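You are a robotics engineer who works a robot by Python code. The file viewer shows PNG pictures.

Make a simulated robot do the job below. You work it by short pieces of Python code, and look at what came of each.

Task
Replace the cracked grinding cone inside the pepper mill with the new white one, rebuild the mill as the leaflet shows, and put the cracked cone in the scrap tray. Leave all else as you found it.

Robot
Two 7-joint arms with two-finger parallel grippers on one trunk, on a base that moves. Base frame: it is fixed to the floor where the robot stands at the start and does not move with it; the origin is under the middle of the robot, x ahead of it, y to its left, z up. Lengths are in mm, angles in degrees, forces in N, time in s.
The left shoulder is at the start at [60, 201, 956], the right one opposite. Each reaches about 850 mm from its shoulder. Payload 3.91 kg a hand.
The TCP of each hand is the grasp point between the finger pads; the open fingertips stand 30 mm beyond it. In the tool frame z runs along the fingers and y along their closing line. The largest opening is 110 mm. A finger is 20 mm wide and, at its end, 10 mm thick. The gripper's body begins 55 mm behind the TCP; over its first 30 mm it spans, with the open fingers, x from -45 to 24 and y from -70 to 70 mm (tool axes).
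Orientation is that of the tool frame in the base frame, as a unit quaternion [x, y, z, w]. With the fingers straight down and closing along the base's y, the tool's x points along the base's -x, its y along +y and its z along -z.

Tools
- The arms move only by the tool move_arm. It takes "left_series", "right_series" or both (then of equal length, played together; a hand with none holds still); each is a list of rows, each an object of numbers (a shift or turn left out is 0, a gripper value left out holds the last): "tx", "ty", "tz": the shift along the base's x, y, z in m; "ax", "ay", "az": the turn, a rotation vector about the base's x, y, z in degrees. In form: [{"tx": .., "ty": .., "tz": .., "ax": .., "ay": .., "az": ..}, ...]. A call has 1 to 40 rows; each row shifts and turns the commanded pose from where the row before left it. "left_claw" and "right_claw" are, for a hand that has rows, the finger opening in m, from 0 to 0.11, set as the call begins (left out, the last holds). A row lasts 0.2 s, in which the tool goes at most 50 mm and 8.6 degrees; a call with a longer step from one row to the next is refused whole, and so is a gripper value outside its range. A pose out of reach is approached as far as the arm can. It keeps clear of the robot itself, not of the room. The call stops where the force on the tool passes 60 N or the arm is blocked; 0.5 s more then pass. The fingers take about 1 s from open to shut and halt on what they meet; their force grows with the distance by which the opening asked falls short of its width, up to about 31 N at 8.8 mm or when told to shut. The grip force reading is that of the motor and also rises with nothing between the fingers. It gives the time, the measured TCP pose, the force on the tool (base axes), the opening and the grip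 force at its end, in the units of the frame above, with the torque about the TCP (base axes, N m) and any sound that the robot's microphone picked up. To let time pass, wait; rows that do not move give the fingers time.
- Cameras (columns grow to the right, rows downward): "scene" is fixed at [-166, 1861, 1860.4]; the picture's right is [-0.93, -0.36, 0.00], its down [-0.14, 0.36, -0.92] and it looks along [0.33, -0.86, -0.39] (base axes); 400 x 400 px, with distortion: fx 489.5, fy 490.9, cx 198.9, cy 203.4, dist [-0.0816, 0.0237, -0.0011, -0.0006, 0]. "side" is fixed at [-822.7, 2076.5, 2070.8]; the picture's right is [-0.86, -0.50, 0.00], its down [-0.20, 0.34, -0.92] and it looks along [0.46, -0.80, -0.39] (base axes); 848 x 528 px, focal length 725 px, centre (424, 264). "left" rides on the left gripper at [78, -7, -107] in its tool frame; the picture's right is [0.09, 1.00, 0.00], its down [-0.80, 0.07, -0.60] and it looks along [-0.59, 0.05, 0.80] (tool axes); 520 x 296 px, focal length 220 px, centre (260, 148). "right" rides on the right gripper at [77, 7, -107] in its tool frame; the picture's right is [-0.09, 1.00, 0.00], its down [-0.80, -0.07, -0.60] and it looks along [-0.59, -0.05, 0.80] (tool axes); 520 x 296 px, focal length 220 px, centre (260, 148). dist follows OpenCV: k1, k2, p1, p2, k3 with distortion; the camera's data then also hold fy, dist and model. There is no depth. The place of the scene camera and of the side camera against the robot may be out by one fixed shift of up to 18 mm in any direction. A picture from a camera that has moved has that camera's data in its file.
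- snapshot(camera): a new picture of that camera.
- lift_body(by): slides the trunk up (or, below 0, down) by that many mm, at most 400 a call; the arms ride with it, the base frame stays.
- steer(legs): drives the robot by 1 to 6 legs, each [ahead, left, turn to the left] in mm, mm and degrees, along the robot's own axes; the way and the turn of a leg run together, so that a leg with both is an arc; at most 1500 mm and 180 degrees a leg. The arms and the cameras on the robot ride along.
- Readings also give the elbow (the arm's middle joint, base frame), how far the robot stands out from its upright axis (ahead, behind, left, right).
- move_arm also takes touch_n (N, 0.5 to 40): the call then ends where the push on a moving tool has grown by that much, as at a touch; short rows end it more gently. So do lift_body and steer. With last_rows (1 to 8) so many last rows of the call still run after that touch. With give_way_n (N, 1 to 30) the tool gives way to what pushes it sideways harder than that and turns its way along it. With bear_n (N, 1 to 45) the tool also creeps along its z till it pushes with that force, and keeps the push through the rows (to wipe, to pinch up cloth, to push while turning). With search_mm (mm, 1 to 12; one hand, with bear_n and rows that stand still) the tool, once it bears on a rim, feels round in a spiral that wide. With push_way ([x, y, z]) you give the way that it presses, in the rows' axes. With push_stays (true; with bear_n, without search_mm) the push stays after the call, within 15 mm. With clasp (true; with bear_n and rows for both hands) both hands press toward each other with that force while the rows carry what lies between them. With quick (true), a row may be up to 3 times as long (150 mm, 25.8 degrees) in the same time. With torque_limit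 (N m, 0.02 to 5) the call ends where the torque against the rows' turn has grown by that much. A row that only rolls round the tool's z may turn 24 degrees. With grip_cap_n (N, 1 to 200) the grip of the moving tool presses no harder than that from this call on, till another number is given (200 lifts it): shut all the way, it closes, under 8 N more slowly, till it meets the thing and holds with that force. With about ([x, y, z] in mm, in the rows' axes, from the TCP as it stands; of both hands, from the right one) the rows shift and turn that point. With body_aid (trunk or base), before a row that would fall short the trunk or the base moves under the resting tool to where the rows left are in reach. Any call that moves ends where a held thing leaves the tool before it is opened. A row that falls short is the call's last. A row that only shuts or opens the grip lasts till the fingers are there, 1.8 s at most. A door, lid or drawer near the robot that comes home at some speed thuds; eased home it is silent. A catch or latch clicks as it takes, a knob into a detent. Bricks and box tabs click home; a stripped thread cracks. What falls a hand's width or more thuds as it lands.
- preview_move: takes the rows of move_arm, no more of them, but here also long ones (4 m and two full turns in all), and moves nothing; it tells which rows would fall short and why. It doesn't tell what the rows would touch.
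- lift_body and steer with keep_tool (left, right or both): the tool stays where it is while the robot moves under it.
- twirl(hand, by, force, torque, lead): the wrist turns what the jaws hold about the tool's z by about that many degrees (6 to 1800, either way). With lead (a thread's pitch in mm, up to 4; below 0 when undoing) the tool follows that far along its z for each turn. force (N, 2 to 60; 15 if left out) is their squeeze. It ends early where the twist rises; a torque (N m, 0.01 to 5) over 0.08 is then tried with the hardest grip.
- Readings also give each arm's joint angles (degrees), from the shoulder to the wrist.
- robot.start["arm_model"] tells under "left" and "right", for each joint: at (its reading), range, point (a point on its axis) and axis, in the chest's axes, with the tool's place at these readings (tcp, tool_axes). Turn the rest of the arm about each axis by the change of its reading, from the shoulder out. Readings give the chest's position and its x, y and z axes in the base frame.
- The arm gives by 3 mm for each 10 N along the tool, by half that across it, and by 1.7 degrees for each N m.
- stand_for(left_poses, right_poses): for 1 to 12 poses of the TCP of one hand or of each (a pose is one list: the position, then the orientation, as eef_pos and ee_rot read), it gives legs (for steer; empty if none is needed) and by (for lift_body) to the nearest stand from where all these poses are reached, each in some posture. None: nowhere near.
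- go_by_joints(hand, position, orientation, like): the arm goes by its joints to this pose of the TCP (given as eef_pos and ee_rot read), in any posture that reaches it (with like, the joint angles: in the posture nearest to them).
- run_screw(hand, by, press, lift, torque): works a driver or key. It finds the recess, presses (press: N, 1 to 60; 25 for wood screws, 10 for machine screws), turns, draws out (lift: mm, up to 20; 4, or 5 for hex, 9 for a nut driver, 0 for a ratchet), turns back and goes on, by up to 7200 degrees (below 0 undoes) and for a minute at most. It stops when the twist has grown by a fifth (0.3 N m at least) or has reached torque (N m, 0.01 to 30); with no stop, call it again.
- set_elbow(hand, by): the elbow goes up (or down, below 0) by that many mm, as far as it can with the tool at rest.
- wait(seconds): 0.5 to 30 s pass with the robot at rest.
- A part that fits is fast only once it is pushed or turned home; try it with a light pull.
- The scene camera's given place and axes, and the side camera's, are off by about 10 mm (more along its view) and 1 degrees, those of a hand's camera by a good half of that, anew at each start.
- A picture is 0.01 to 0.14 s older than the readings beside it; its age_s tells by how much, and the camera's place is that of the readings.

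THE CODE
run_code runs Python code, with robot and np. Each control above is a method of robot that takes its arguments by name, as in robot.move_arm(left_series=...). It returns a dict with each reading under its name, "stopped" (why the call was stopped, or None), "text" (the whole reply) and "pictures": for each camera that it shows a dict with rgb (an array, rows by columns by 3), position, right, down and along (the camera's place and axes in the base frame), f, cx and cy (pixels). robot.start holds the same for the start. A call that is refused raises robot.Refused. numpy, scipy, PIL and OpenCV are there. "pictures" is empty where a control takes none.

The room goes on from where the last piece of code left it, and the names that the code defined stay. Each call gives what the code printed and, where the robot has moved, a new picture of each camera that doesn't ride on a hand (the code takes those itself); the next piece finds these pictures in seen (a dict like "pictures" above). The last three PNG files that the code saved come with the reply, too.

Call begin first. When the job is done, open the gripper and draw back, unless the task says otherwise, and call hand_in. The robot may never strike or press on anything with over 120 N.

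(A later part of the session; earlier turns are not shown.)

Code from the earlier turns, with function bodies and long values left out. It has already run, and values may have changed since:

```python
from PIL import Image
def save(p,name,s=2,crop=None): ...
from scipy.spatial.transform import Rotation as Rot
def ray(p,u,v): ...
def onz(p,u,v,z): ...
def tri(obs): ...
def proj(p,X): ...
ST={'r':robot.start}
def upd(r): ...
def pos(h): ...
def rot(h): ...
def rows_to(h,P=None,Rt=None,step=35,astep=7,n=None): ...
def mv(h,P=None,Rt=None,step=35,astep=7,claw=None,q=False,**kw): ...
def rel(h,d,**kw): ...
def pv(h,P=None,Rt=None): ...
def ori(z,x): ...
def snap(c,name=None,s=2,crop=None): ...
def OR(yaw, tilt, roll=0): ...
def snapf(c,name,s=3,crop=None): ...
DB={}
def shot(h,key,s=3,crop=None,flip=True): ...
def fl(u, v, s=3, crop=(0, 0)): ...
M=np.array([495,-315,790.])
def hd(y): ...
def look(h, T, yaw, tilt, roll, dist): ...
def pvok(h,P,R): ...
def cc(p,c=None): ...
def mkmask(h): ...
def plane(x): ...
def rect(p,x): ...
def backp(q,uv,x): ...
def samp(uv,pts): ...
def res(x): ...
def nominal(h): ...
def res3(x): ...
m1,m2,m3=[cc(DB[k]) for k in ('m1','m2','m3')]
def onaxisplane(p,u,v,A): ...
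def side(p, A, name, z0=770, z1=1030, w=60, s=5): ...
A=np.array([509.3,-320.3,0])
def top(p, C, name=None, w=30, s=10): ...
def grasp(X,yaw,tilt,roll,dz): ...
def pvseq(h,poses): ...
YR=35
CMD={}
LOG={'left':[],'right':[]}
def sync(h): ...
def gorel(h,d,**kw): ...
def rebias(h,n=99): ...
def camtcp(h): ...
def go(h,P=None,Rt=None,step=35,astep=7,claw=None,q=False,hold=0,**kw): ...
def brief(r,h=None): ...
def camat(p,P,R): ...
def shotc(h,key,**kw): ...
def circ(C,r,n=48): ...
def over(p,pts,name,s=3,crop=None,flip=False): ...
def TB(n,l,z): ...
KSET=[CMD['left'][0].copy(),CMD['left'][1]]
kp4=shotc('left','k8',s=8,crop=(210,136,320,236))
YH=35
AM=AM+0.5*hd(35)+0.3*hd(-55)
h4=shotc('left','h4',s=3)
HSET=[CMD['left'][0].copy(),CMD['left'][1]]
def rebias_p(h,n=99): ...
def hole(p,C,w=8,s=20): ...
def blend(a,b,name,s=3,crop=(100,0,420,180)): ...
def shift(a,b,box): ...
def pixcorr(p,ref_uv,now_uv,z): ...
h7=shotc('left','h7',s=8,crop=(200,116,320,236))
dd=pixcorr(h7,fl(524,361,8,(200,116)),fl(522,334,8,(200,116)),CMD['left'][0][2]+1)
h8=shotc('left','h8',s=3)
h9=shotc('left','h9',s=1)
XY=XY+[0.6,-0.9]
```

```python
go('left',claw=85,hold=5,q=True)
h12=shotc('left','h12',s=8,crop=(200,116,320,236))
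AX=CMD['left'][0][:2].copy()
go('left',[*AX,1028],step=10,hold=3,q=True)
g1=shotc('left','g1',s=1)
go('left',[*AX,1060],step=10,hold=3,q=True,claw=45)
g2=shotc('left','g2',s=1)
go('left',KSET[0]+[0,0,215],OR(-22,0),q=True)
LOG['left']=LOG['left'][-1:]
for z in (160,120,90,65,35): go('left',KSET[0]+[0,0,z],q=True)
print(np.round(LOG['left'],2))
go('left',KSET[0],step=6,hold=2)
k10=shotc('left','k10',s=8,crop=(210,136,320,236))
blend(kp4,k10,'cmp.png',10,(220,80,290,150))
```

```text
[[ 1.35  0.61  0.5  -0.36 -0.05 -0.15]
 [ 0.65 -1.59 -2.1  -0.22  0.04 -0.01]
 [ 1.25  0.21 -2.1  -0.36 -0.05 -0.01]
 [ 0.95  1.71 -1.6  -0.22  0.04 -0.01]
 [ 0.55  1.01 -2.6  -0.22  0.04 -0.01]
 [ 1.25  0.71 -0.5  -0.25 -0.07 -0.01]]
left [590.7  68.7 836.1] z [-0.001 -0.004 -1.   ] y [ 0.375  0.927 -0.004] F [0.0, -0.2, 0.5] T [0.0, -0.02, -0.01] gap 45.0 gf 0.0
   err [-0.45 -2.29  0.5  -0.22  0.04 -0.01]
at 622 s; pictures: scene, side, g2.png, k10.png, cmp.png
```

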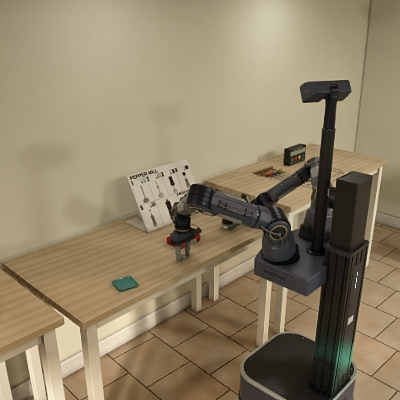

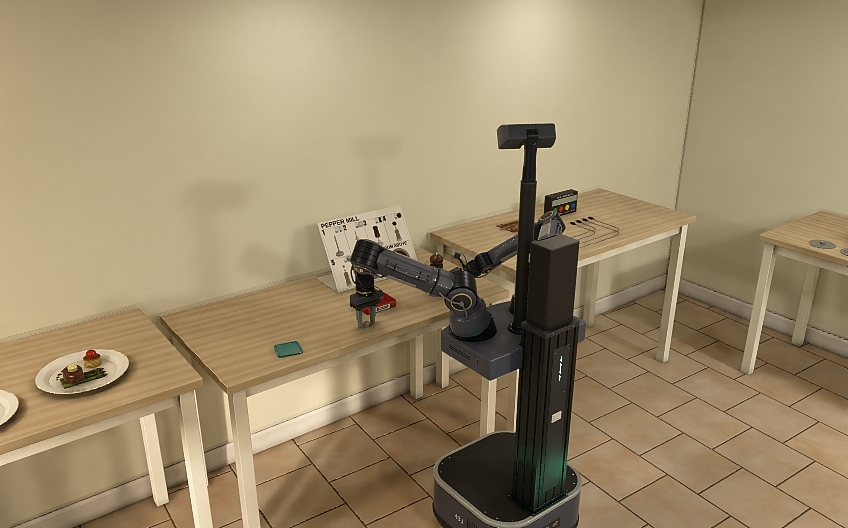

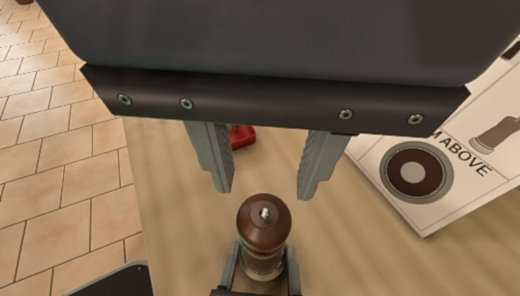

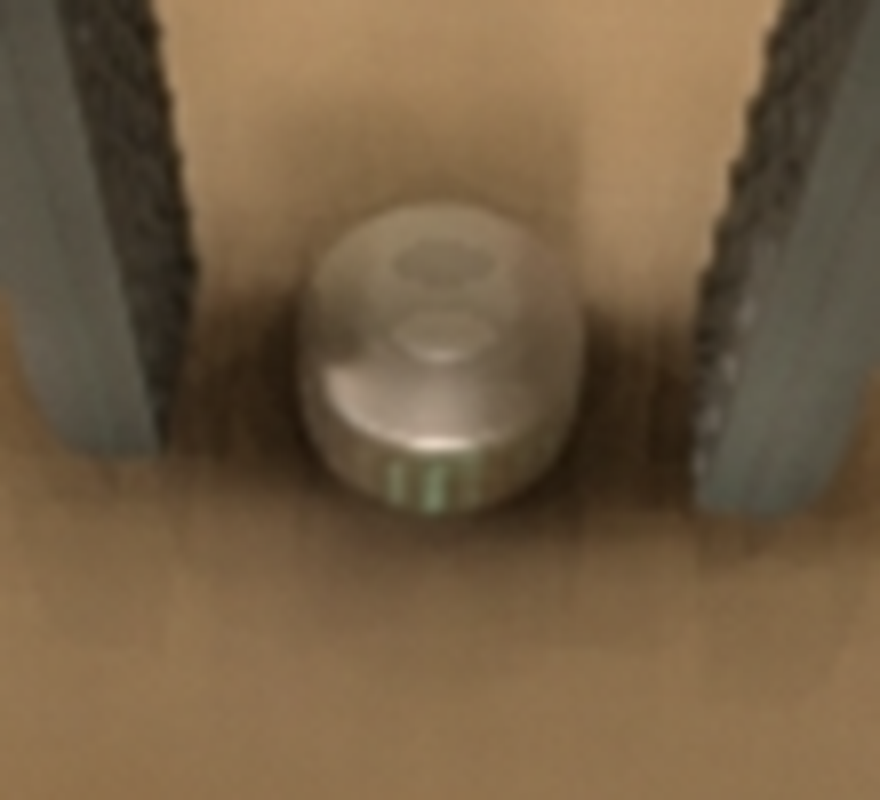

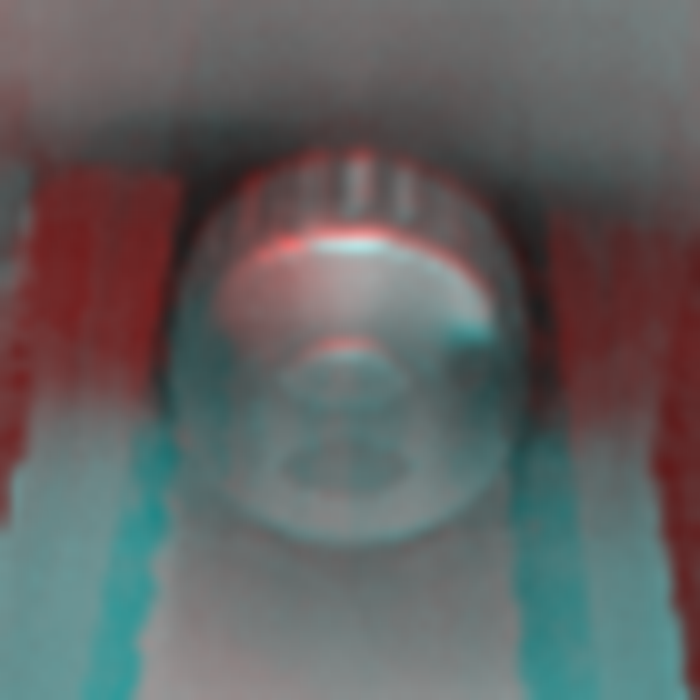

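```python
gorel('left',hd(-22)*0.6,hold=2,q=True)
go('left',claw=0,hold=7,grip_cap_n=20)
gorel('left',[0,0,20],step=5,q=True)
k11=shotc('left','k11',s=8,crop=(210,136,320,236))
go('left',KSET[0]+[0,0,225],q=True)
go('left',[*AX,1060],OR(YH,0),step=25,hold=3)
g3=shotc('left','g3',s=1)
print('head',shift(g2,g3,(225,45,287,80)))
go('left',[*AX,1028],step=6,hold=3)
g4=shotc('left','g4',s=1)
print('head',shift(g1,g4,(220,50,292,85)))
blend(g1,g4,'cmp.png',8,(200,30,320,150))
```

```text
left [593.5  70.4 835.4] z [-0.004 -0.001 -1.   ] y [ 0.375  0.927 -0.003] F [-0.3, -0.1, 0.2] T [0.0, 0.02, 0.0] gap 23.5 gf 18.3
   err [ 1.79 -0.37 -0.2  -0.07  0.25 -0.01]
left [ 507.6 -320.3 1064. ] z [ 0.006 -0.005 -1.   ] y [-0.571  0.821 -0.007] F [-0.2, -0.7, -0.4] T [0.01, 0.03, 0.01] gap 23.5 gf 17.6
   err [-1.54 -0.61  4.   -0.26 -0.32 -0.2 ]
head (np.float64(0.75), np.float64(-0.25), 0.985)
left [ 509.3 -320.1 1029.2] z [ 0.006 -0.005 -1.   ] y [-0.569  0.823 -0.007] F [-0.9, -0.3, -0.4] T [-0.02, 0.02, 0.0] gap 23.5 gf 18.0
   err [ 0.16 -0.41  1.2  -0.26 -0.32 -0.34]
head (np.float64(0.5), np.float64(-1.25), 0.99)
at 635 s; pictures: scene, side, g3.png, g4.png, cmp.png
```

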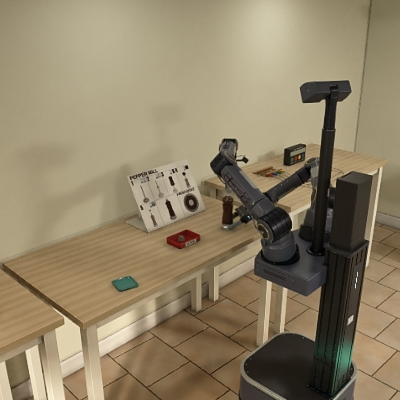

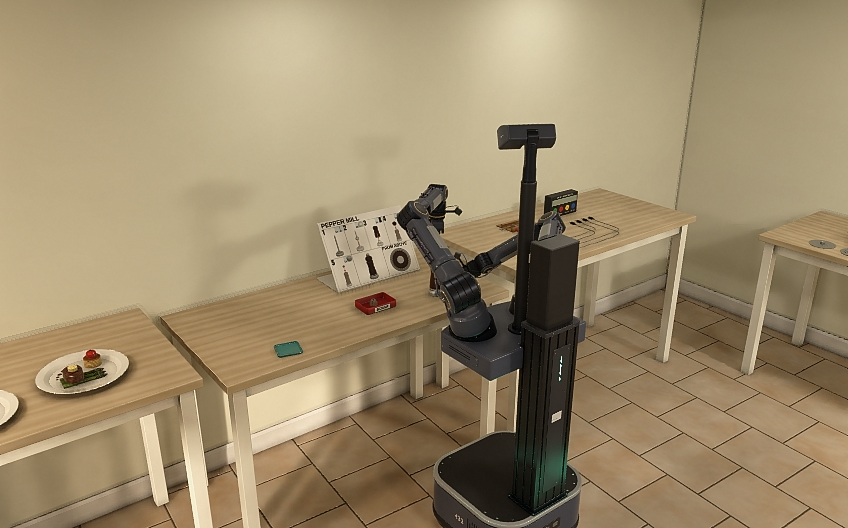

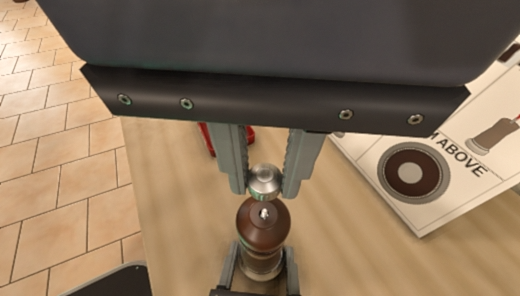

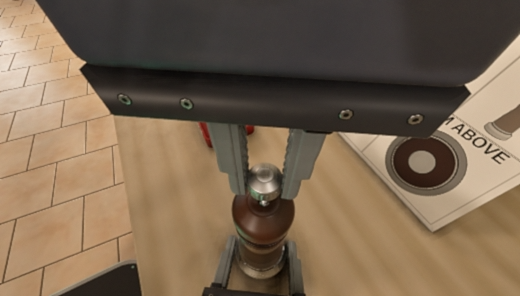

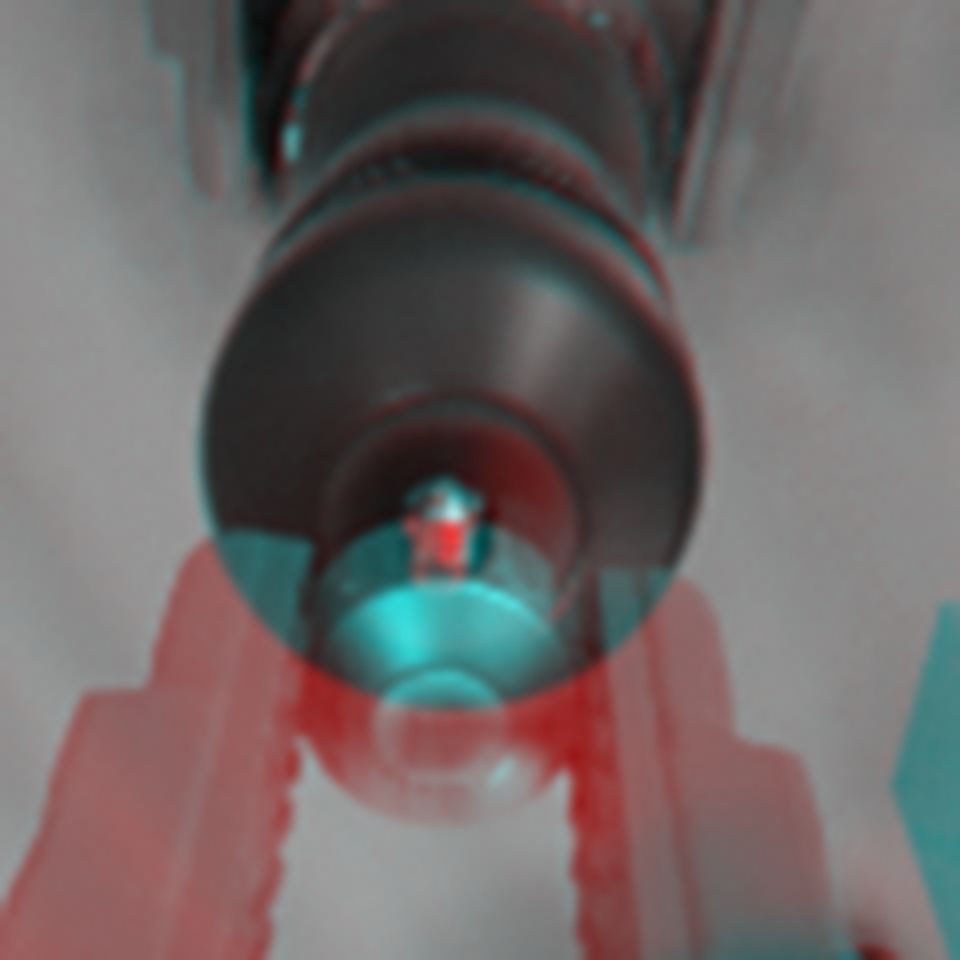

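```python
AX=AX+(hd(125)*0.3-hd(35)*0.4)[:2]
CMD['left'][1]=Rot.from_rotvec([-0.2,-0.15,0],degrees=True)*CMD['left'][1]
go('left',[*AX,1028],OR(80,0),hold=3)
print(ST['r']['left_joint angles'])
go('left',[*AX,1021],step=2,q=True)
r=go('left',[*AX,1005],step=0.5,touch_n=2.5)
k12=shotc('left','k12',s=8,crop=(210,136,320,256))
```

```text
left [ 507.8 -320.8 1027.9] z [-0.003  0.003 -1.   ] y [-0.985  0.17   0.003] F [1.0, -0.7, 0.4] T [0.03, -0.06, 0.0] gap 23.5 gf 18.1
   err [-0.84 -1.12 -0.1   0.18  0.15  0.18]
[-18.0, 58.6, 35.9, 58.1, -44.7, 87.8, 154.3]
left [ 509.5 -321.  1010.8] z [ 0.     0.006 -1.   ] y [-0.985  0.173  0.   ] F [1.0, -1.3, 0.9] T [-0.04, -0.02, -0.03] gap 23.5 gf 18.4
  > stopped in row 22 (left hand): the force on the tool changed by as much as was asked; the commanded pose now lies on the row's line, as far along as the tool got
at 643 s; pictures: scene, side, k12.png
```

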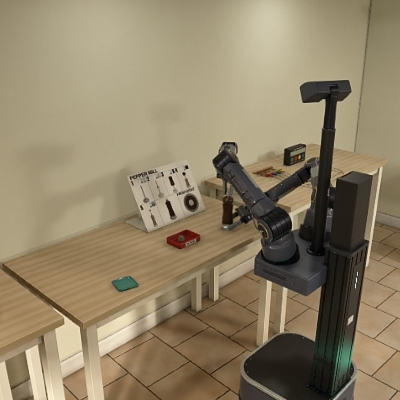

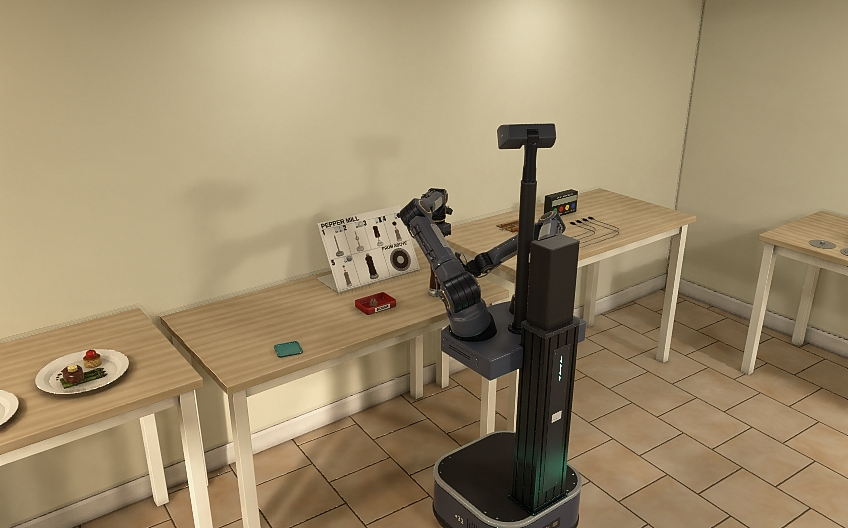

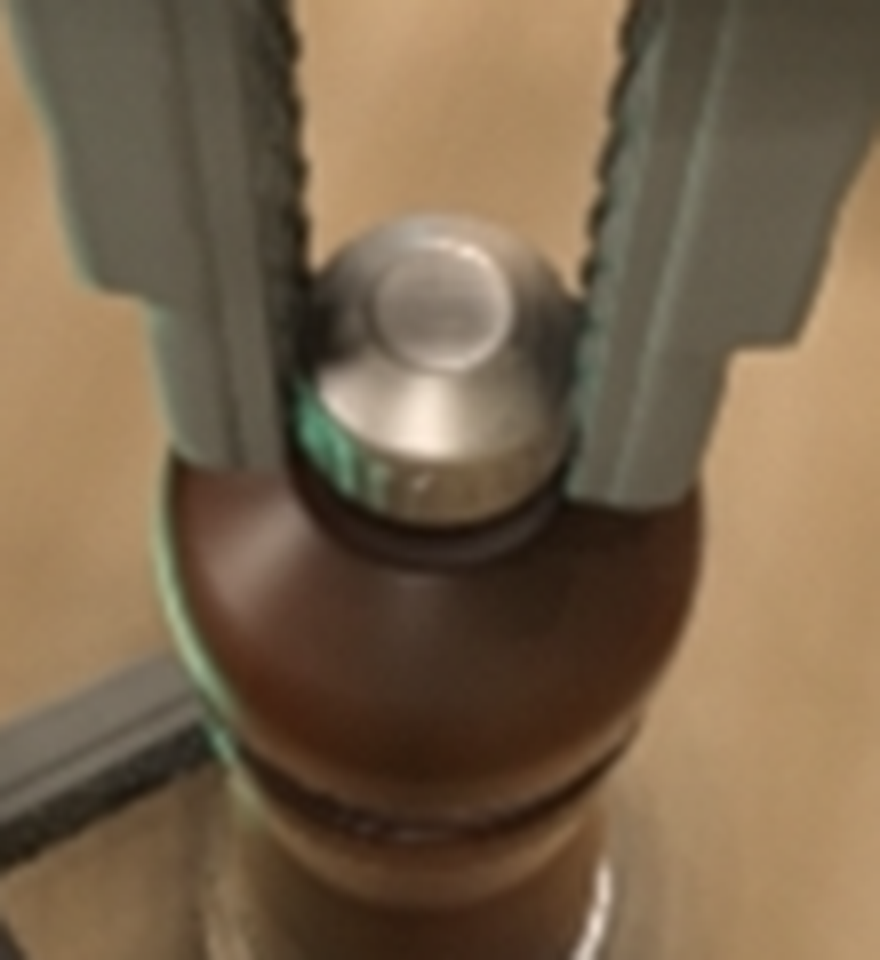

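```python
gorel('left',[0.3,-0.3,-0.7],q=True)
for y in (-20,-120,-220):
    r=go('left',CMD['left'][0]+[0,0,-0.3],OR(y,0),astep=7,torque_limit=0.3,hold=3)
    if r['stopped']: break
print(ST['r']['left_joint angles'])
r=gorel('left',[0,0,3],step=0.4,touch_n=3,hold=3)
k13=shotc('left','k13',s=8,crop=(210,136,320,256))
```

```text
left [ 509.1 -322.  1010.5] z [ 0.003  0.004 -1.   ] y [0.347 0.938 0.004] F [2.0, -1.6, -1.1] T [-0.01, -0.11, 0.02] gap 23.5 gf 18.3
   err [ 0.16 -2.02  0.7   0.21 -0.15 -0.28]
left [ 508.2 -321.6 1010.3] z [ 0.004 -0.007 -1.   ] y [ 0.862 -0.506  0.007] F [0.6, -2.6, -1.3] T [-0.05, 0.02, -0.01] gap 23.5 gf 17.9
   err [-0.74 -1.62  0.8  -0.4  -0.23 -0.41]
left [ 508.1 -321.8 1009.9] z [ 0. -0. -1.] y [-0.646 -0.763  0.   ] F [0.0, -1.6, -1.8] T [-0.08, -0.05, 0.0] gap 23.5 gf 17.7
   err [-0.84 -1.82  0.7   0.    0.   -0.24]
[-6.7, 71.3, 68.3, 60.2, -72.5, 99.2, -136.7]
left [ 508.3 -321.7 1009.9] z [-0.002  0.001 -1.   ] y [-0.645 -0.765  0.001] F [-1.0, -0.6, -1.7] T [0.05, -0.01, -0.01] gap 23.5 gf 18.5
  > stopped in row 5 (left hand): the force on the tool changed by as much as was asked; the commanded pose now lies on the row's line, as far along as the tool got
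at 656 s; pictures: scene, side, k13.png
```

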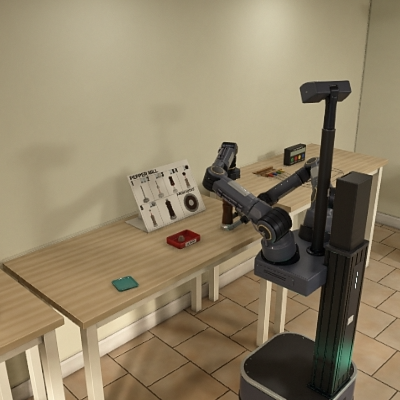

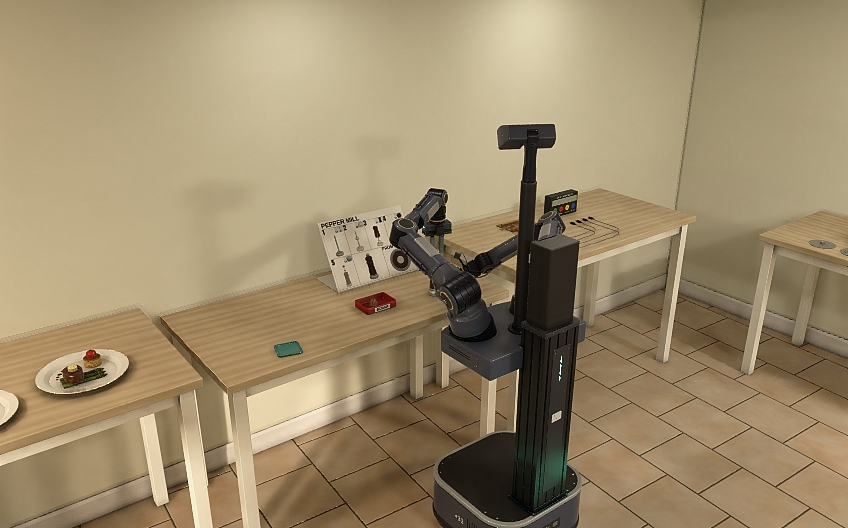

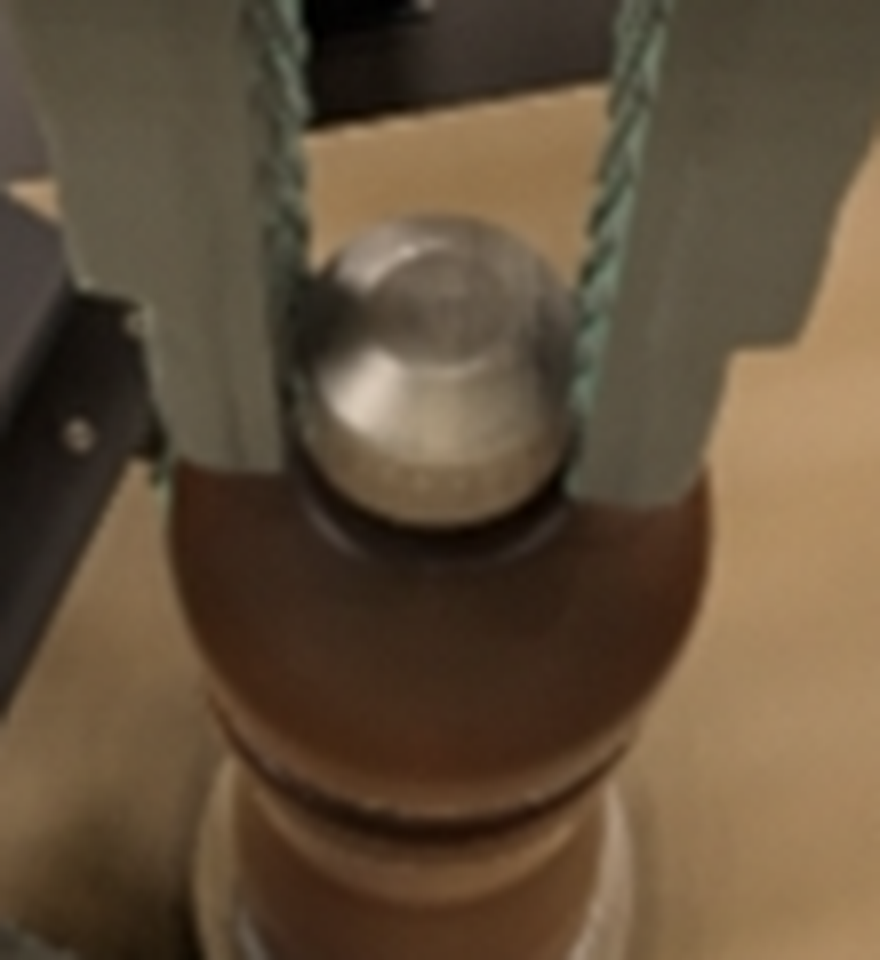

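```python
go('left',claw=38,hold=4,q=True)
go('left',CMD['left'][0]+[0,-0.6,-0.4],OR(-130,0),q=True)
go('left',Rt=OR(-40,0),hold=2)
r=upd(robot.twirl(hand='left',by=1500,force=15,lead=1.1)); brief(r)
sync('left')
k14=shotc('left','k14',s=8,crop=(210,136,320,256))
```

```text
left [ 507.9 -321.6 1009.8] z [-0.001  0.003 -1.   ] y [0.645 0.765 0.001] F [0.0, 0.1, 0.5] T [-0.01, -0.02, 0.02] gap 38.5 gf 0.0
   err [-1.04 -1.02  0.3   0.15  0.07 -0.13]
left [ 509.9 -322.2 1007. ] z [ 0.001 -0.012 -1.   ] y [-0.779 -0.627  0.006] F [0.4, 0.2, 0.2] T [0.02, -0.03, -0.02] gap 37.7 gf 0.0
right [ 493.5 -333.   826.5] z [ 0.709  0.501 -0.496] y [ 0.575 -0.818 -0.004] F [-0.3, 0.2, -0.3] T [0.09, -0.05, 0.11] gap 71.2 gf 30.8
  > fingers rolled: 1090.0
  > strokes: 7
at 724 s; pictures: scene, side, k14.png
```

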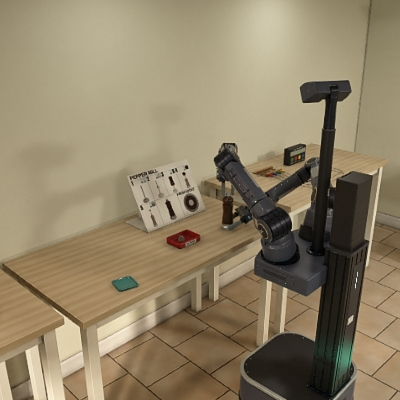

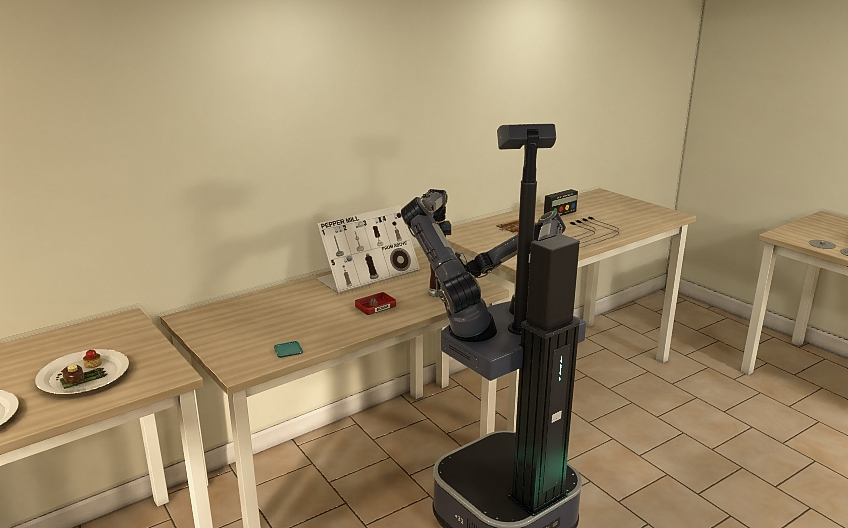

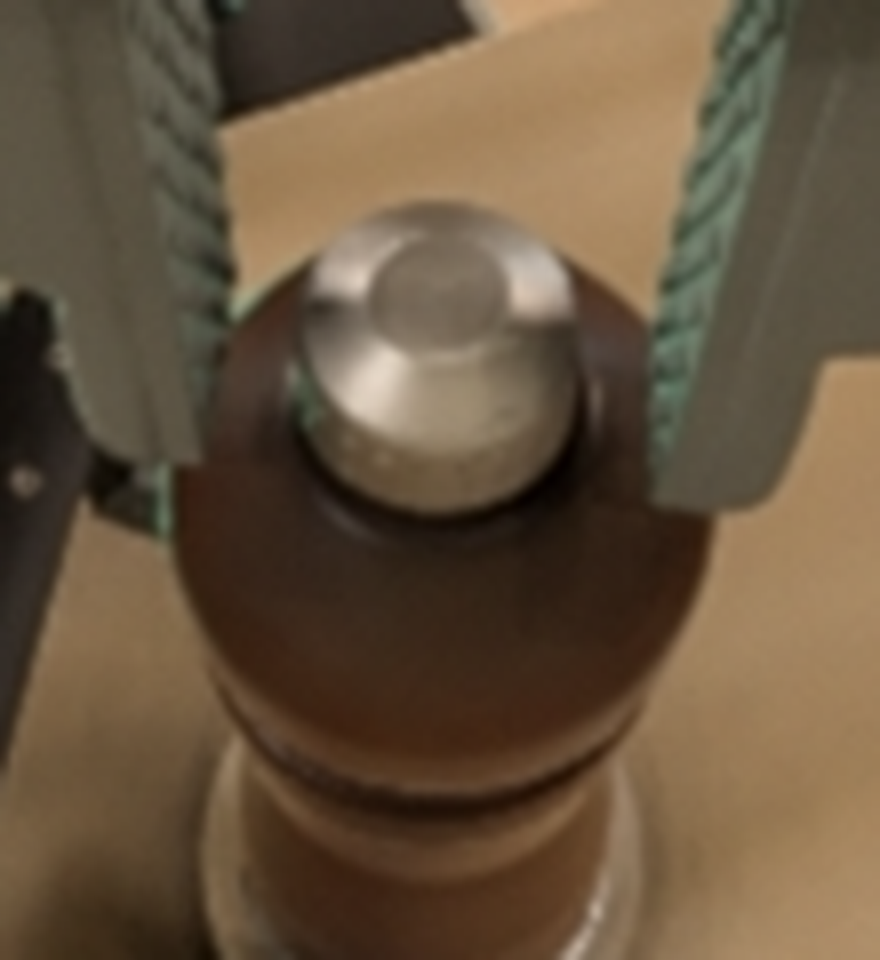

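```python
print(r['text'][-300:])
r=upd(robot.twirl(hand='left',by=500,force=15,lead=1.0)); brief(r)
sync('left')
k15=shotc('left','k15',s=8,crop=(210,136,320,256))
```

```text
9, 1087.7]
trunk travel left (down, up): [-496.0, 94.0]
robot x, y, heading: [45.6, -59.5, -22.2]
stands out: [627.0, 287.0, 290.0, 541.0]
chest position: [47.0, -59.7, 1052.3]
chest axes: [[0.9249, -0.3802, -0.0025], [0.3802, 0.9249, 0.001], [0.0019, -0.0019, 1.0]]
fingers rolled: 1090.0
strokes: 7
left [ 509.8 -322.3 1009.5] z [-0.002 -0.01  -1.   ] y [ 0.992 -0.126 -0.001] F [0.4, -0.3, 0.4] T [0.0, 0.02, -0.02] gap 37.6 gf 0.0
right [ 493.5 -333.1  826.5] z [ 0.707  0.503 -0.498] y [ 0.578 -0.816 -0.005] F [0.3, -0.6, -0.2] T [0.0, 0.09, -0.01] gap 71.2 gf 31.0
  > fingers rolled: 226.0
  > strokes: 4
  > stopped: it turns too hard, or the strokes slip, at about 0.21 N m
at 756 s; pictures: scene, side, k15.png
```

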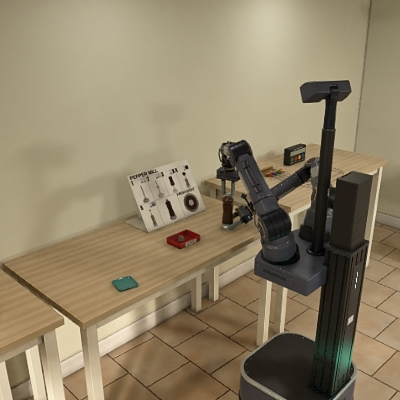

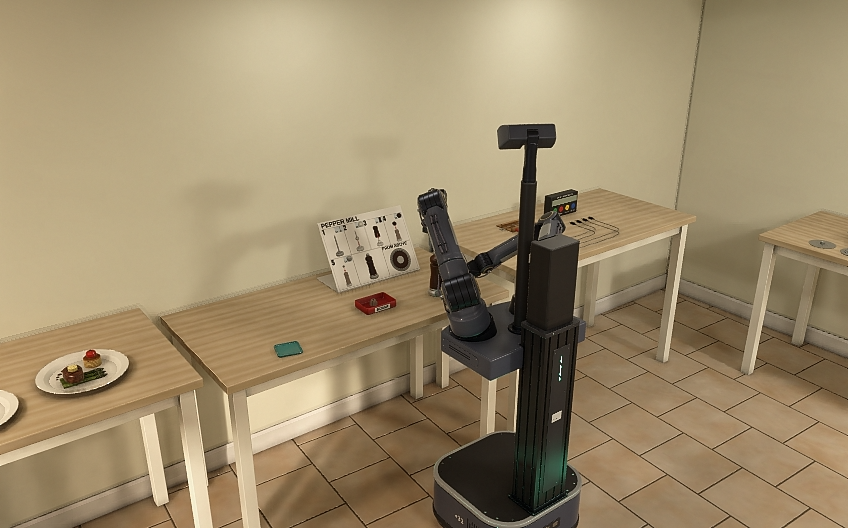

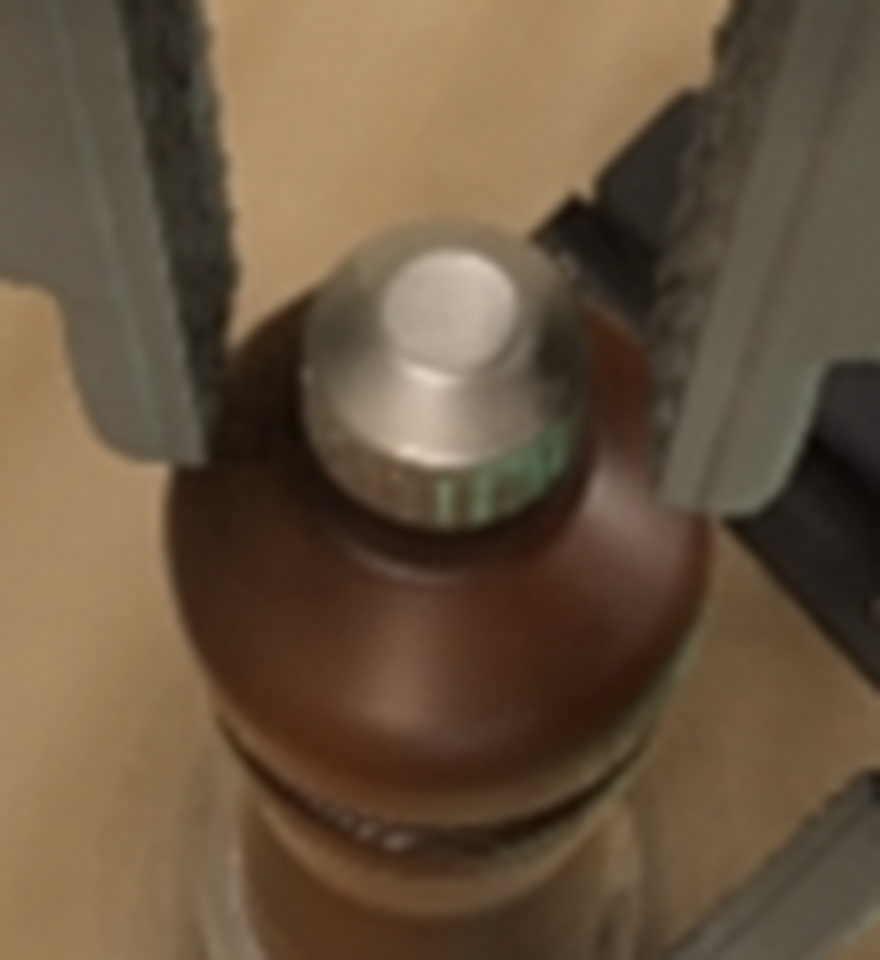

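```python
go('left',claw=60,hold=3,q=True)
gorel('left',[0,0,70],step=12,q=True)
go('right',claw=110,hold=5,q=True)
gorel('right',-hd(YR)*15+[0,0,10],step=6,q=True)
gorel('right',-hd(YR)*85+[0,0,50],step=15,q=True)
go('left',AM-hd(-60)*170+[0,0,1090],OR(-60,20),q=True,claw=110)
go('left',AM-hd(-60)*130+[0,0,990],OR(-60,48),hold=3)
f1=shotc('left','f1',s=3)
gorel('right',[0,0,150],q=True)
Qr=CMD['right'][0].copy()
go('right',Qr-hd(YR)*20+[0,0,20],OR(YR,60,120),q=True)
go('right',Qr-hd(YR)*20+[0,0,20],OR(YR,45,60),q=True)
go('right',M-hd(55)*150+[0,0,230],OR(50,45,0),q=True)
go('right',DB['m2']['tcp'],DB['m2']['R'],hold=3)
f2=shotc('right','f2',s=3)
X=tri([(f1,*proj(f1,AM+[0,0,954])),(f2,*proj(f2,AM+[0,0,954]))])
Image.fromarray(np.hstack([side(m2,A,None,760,1020,50,4),side(f2,AM,None,760,1020,50,4),side(f1,AM,None,760,1020,50,4)])).save('side.png')
```

```text
left [ 443.7 -209.1  990.4] z [ 0.373 -0.642 -0.67 ] y [0.866 0.5   0.002] F [-0.4, 0.2, -0.4] T [0.01, 0.05, 0.0] gap 110.1 gf 0.0
   err [-0.28  0.88  0.4   0.14 -0.06  0.02]
right [ 421.9 -423.9  957.5] z [ 0.411  0.576 -0.707] y [-0.817  0.577 -0.005] F [-0.5, 0.5, 0.0] T [-0.02, 0.03, 0.01] gap 110.1 gf 0.1
   err [ 3.2  -0.9  -2.2  -0.16 -0.15 -0.15]
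at 778 s; pictures: scene, side, f1.png, f2.png, side.png
```

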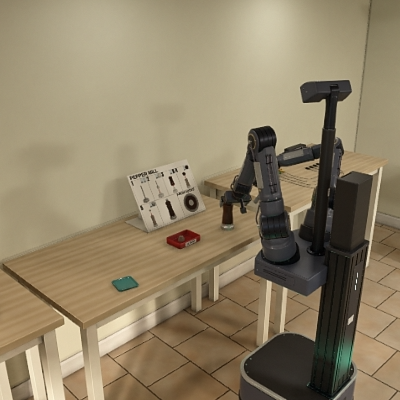

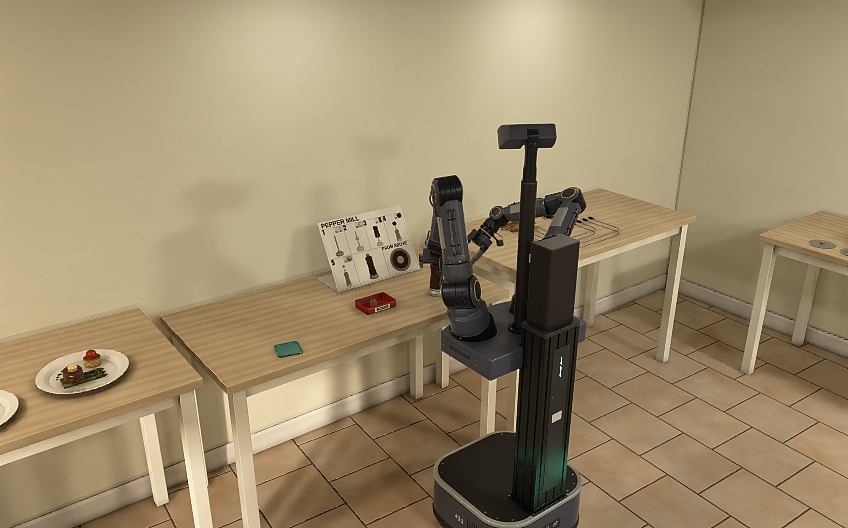

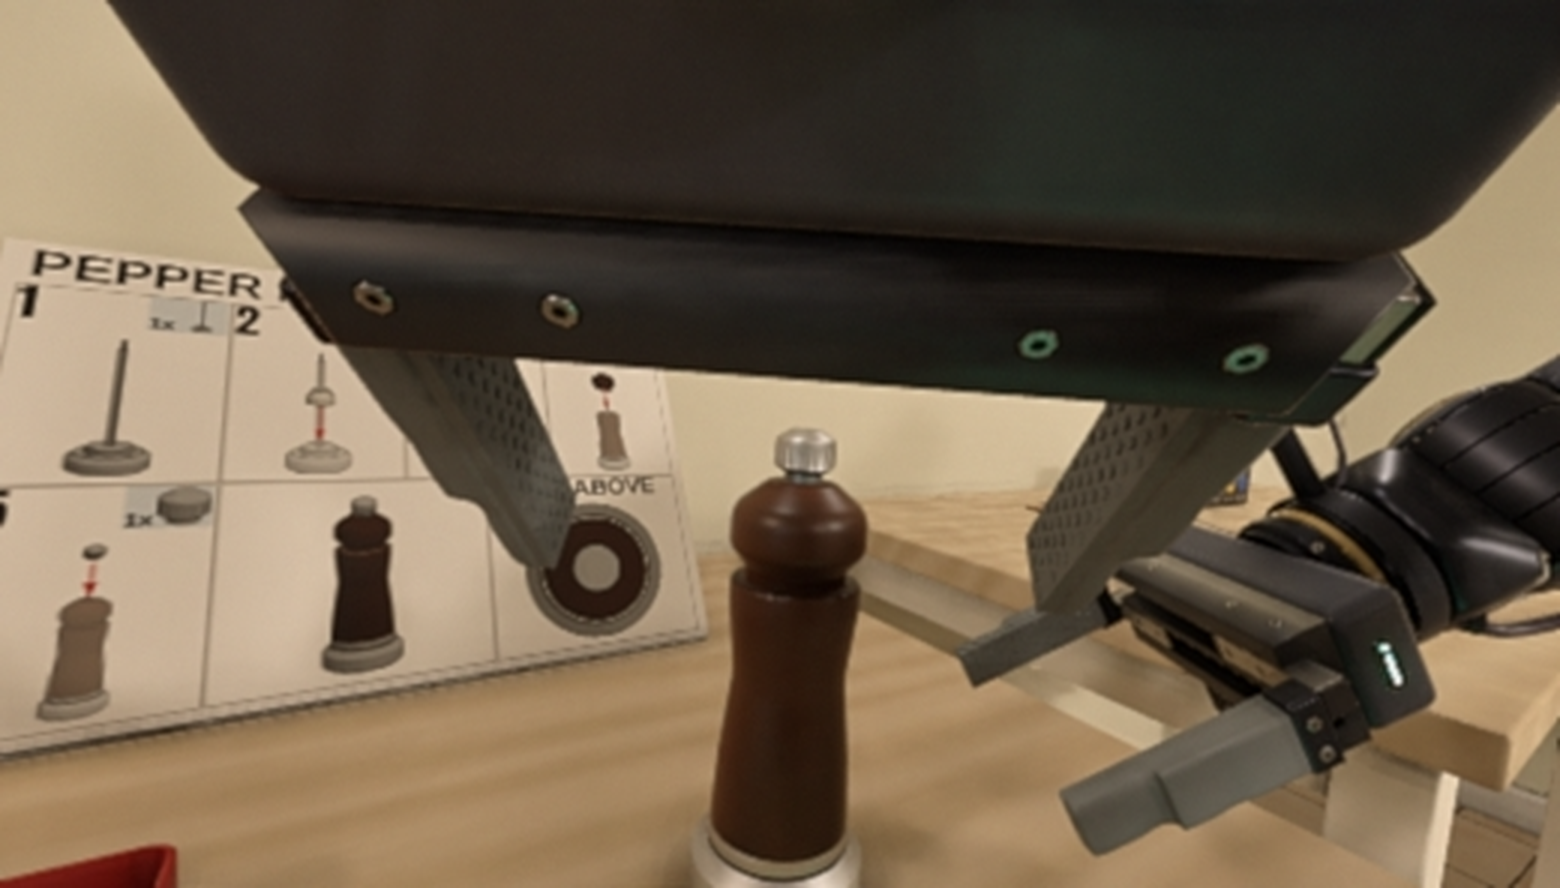

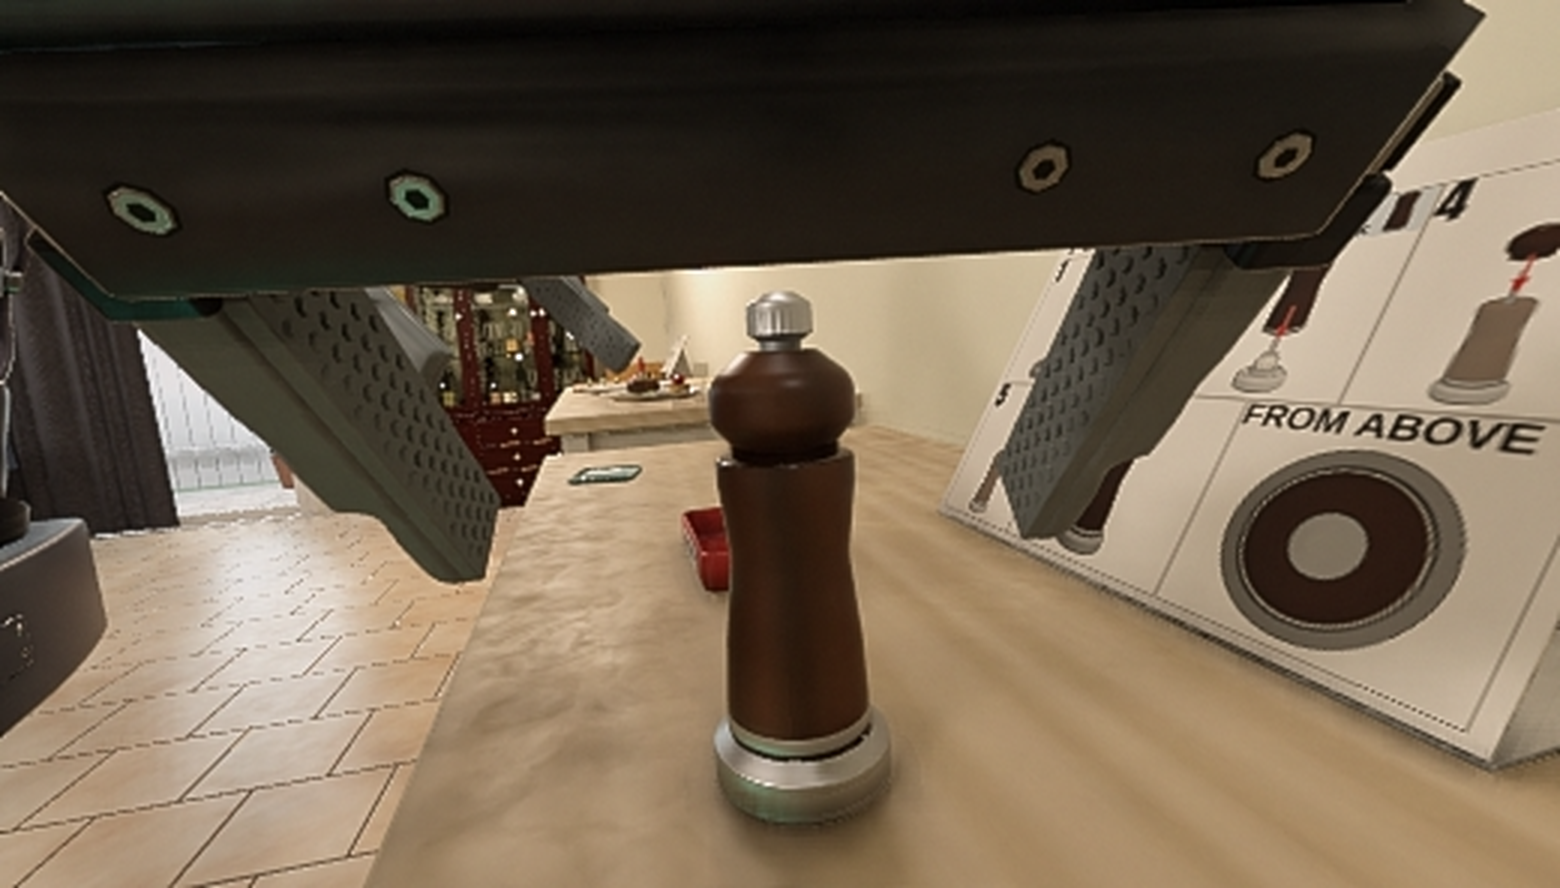

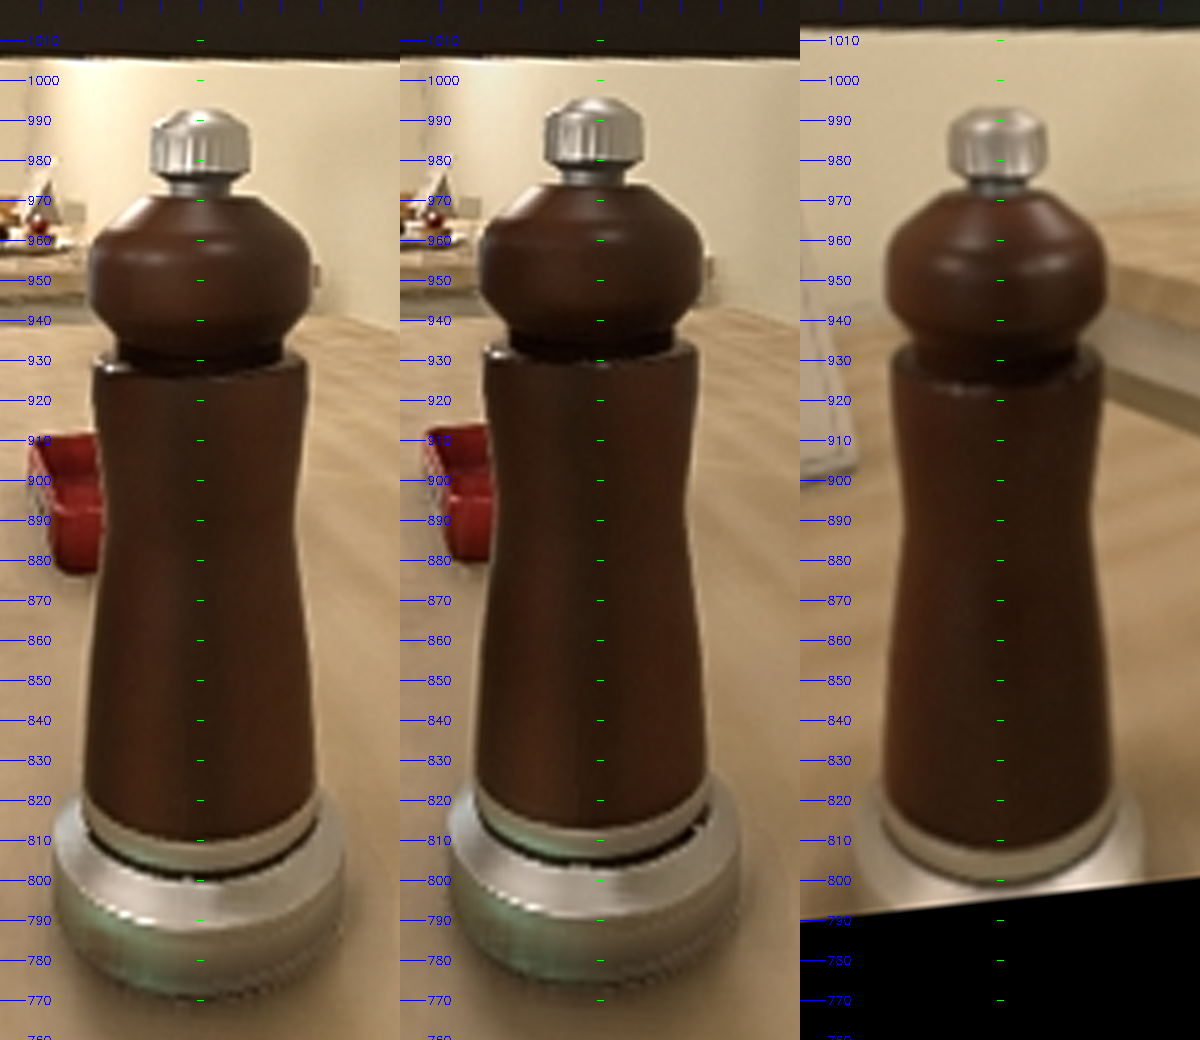

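```python
go('right',M-hd(40)*190+[0,0,290],OR(30,30),q=True)
go('right',TB(400,-330,1120),OR(-15,0),q=True)
go('left',TB(470,100,1100),OR(-35,15),q=True)
go('left',TB(430,170,1100),OR(-22,0),hold=2)
shotc('left','fin',s=3)
brief(ST['r'])
```

```text
left [ 461.9   -5.7 1099.3] z [ 0.003  0.006 -1.   ] y [0.377 0.926 0.006] F [-0.9, -0.6, 0.1] T [0.0, 0.02, 0.05] gap 110.1 gf 0.0
   err [-0.45  0.18 -0.7   0.32 -0.18 -0.15]
left [ 461.9   -5.7 1099.3] z [ 0.003  0.006 -1.   ] y [0.377 0.926 0.006] F [-0.9, -0.6, 0.1] T [0.0, 0.02, 0.05] gap 110.1 gf 0.0
right [ 245.8 -456.5 1119.7] z [-0.003 -0.006 -1.   ] y [ 0.256  0.967 -0.006] F [0.1, -0.6, -0.2] T [0.02, 0.0, 0.03] gap 110.1 gf 0.0
at 785 s; pictures: scene, side, fin.png
```

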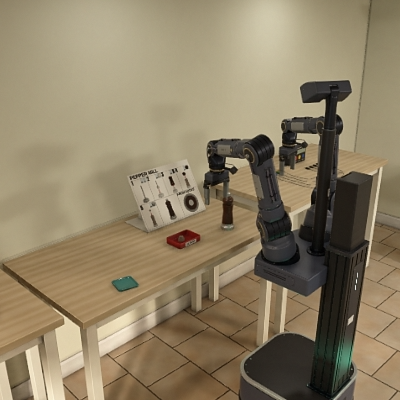

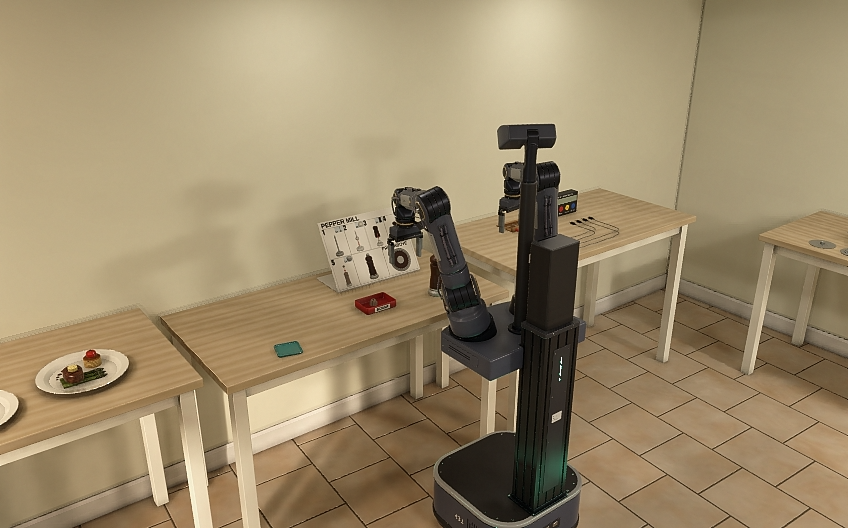

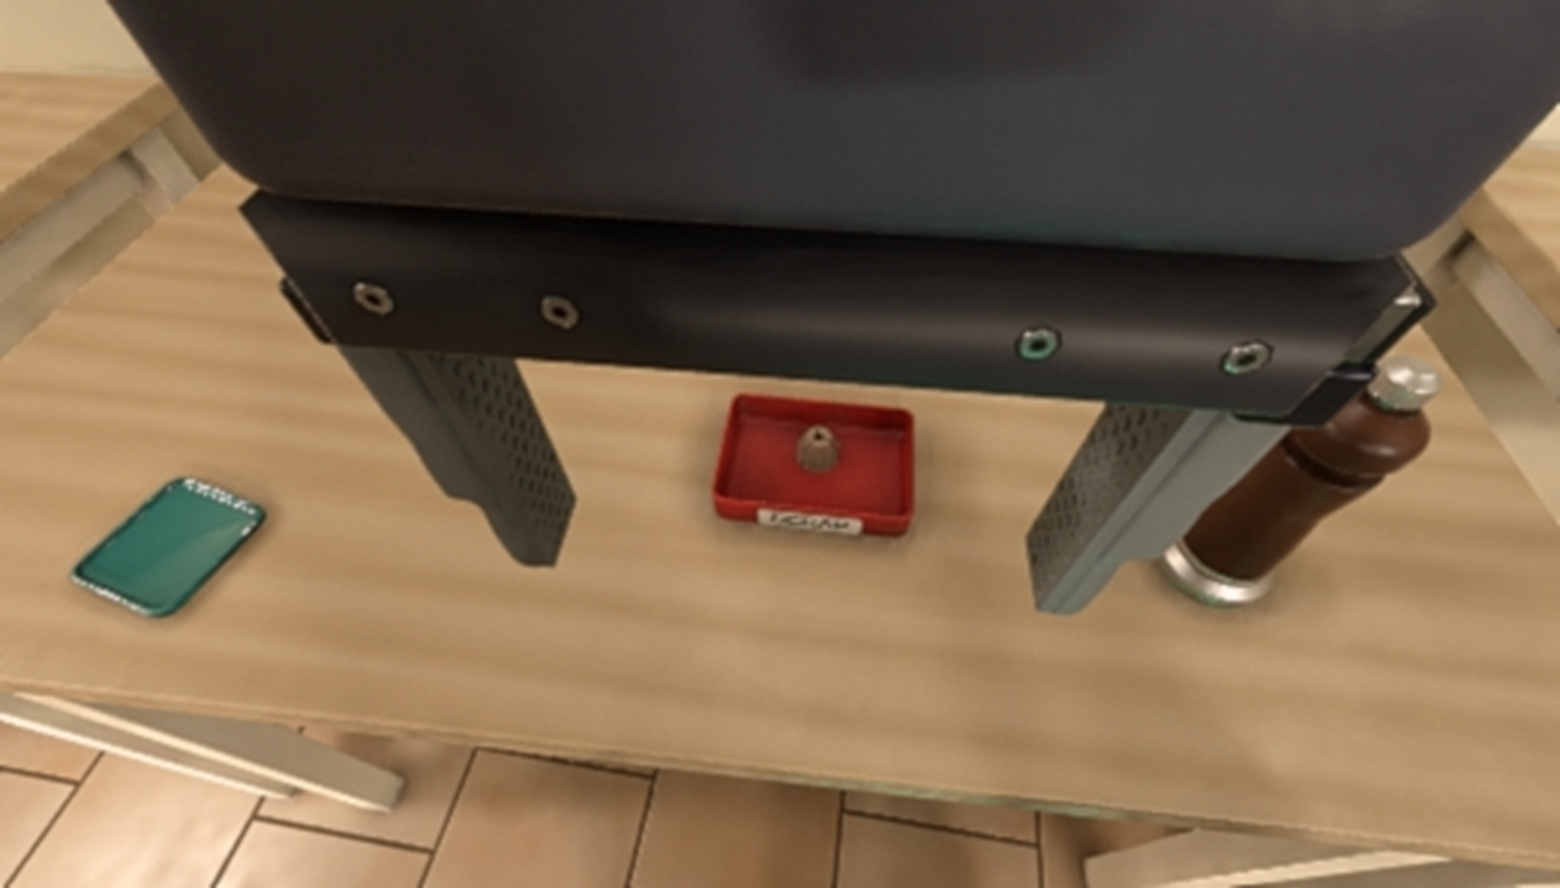

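Request:
hand_in()

```text
Handed in.
```

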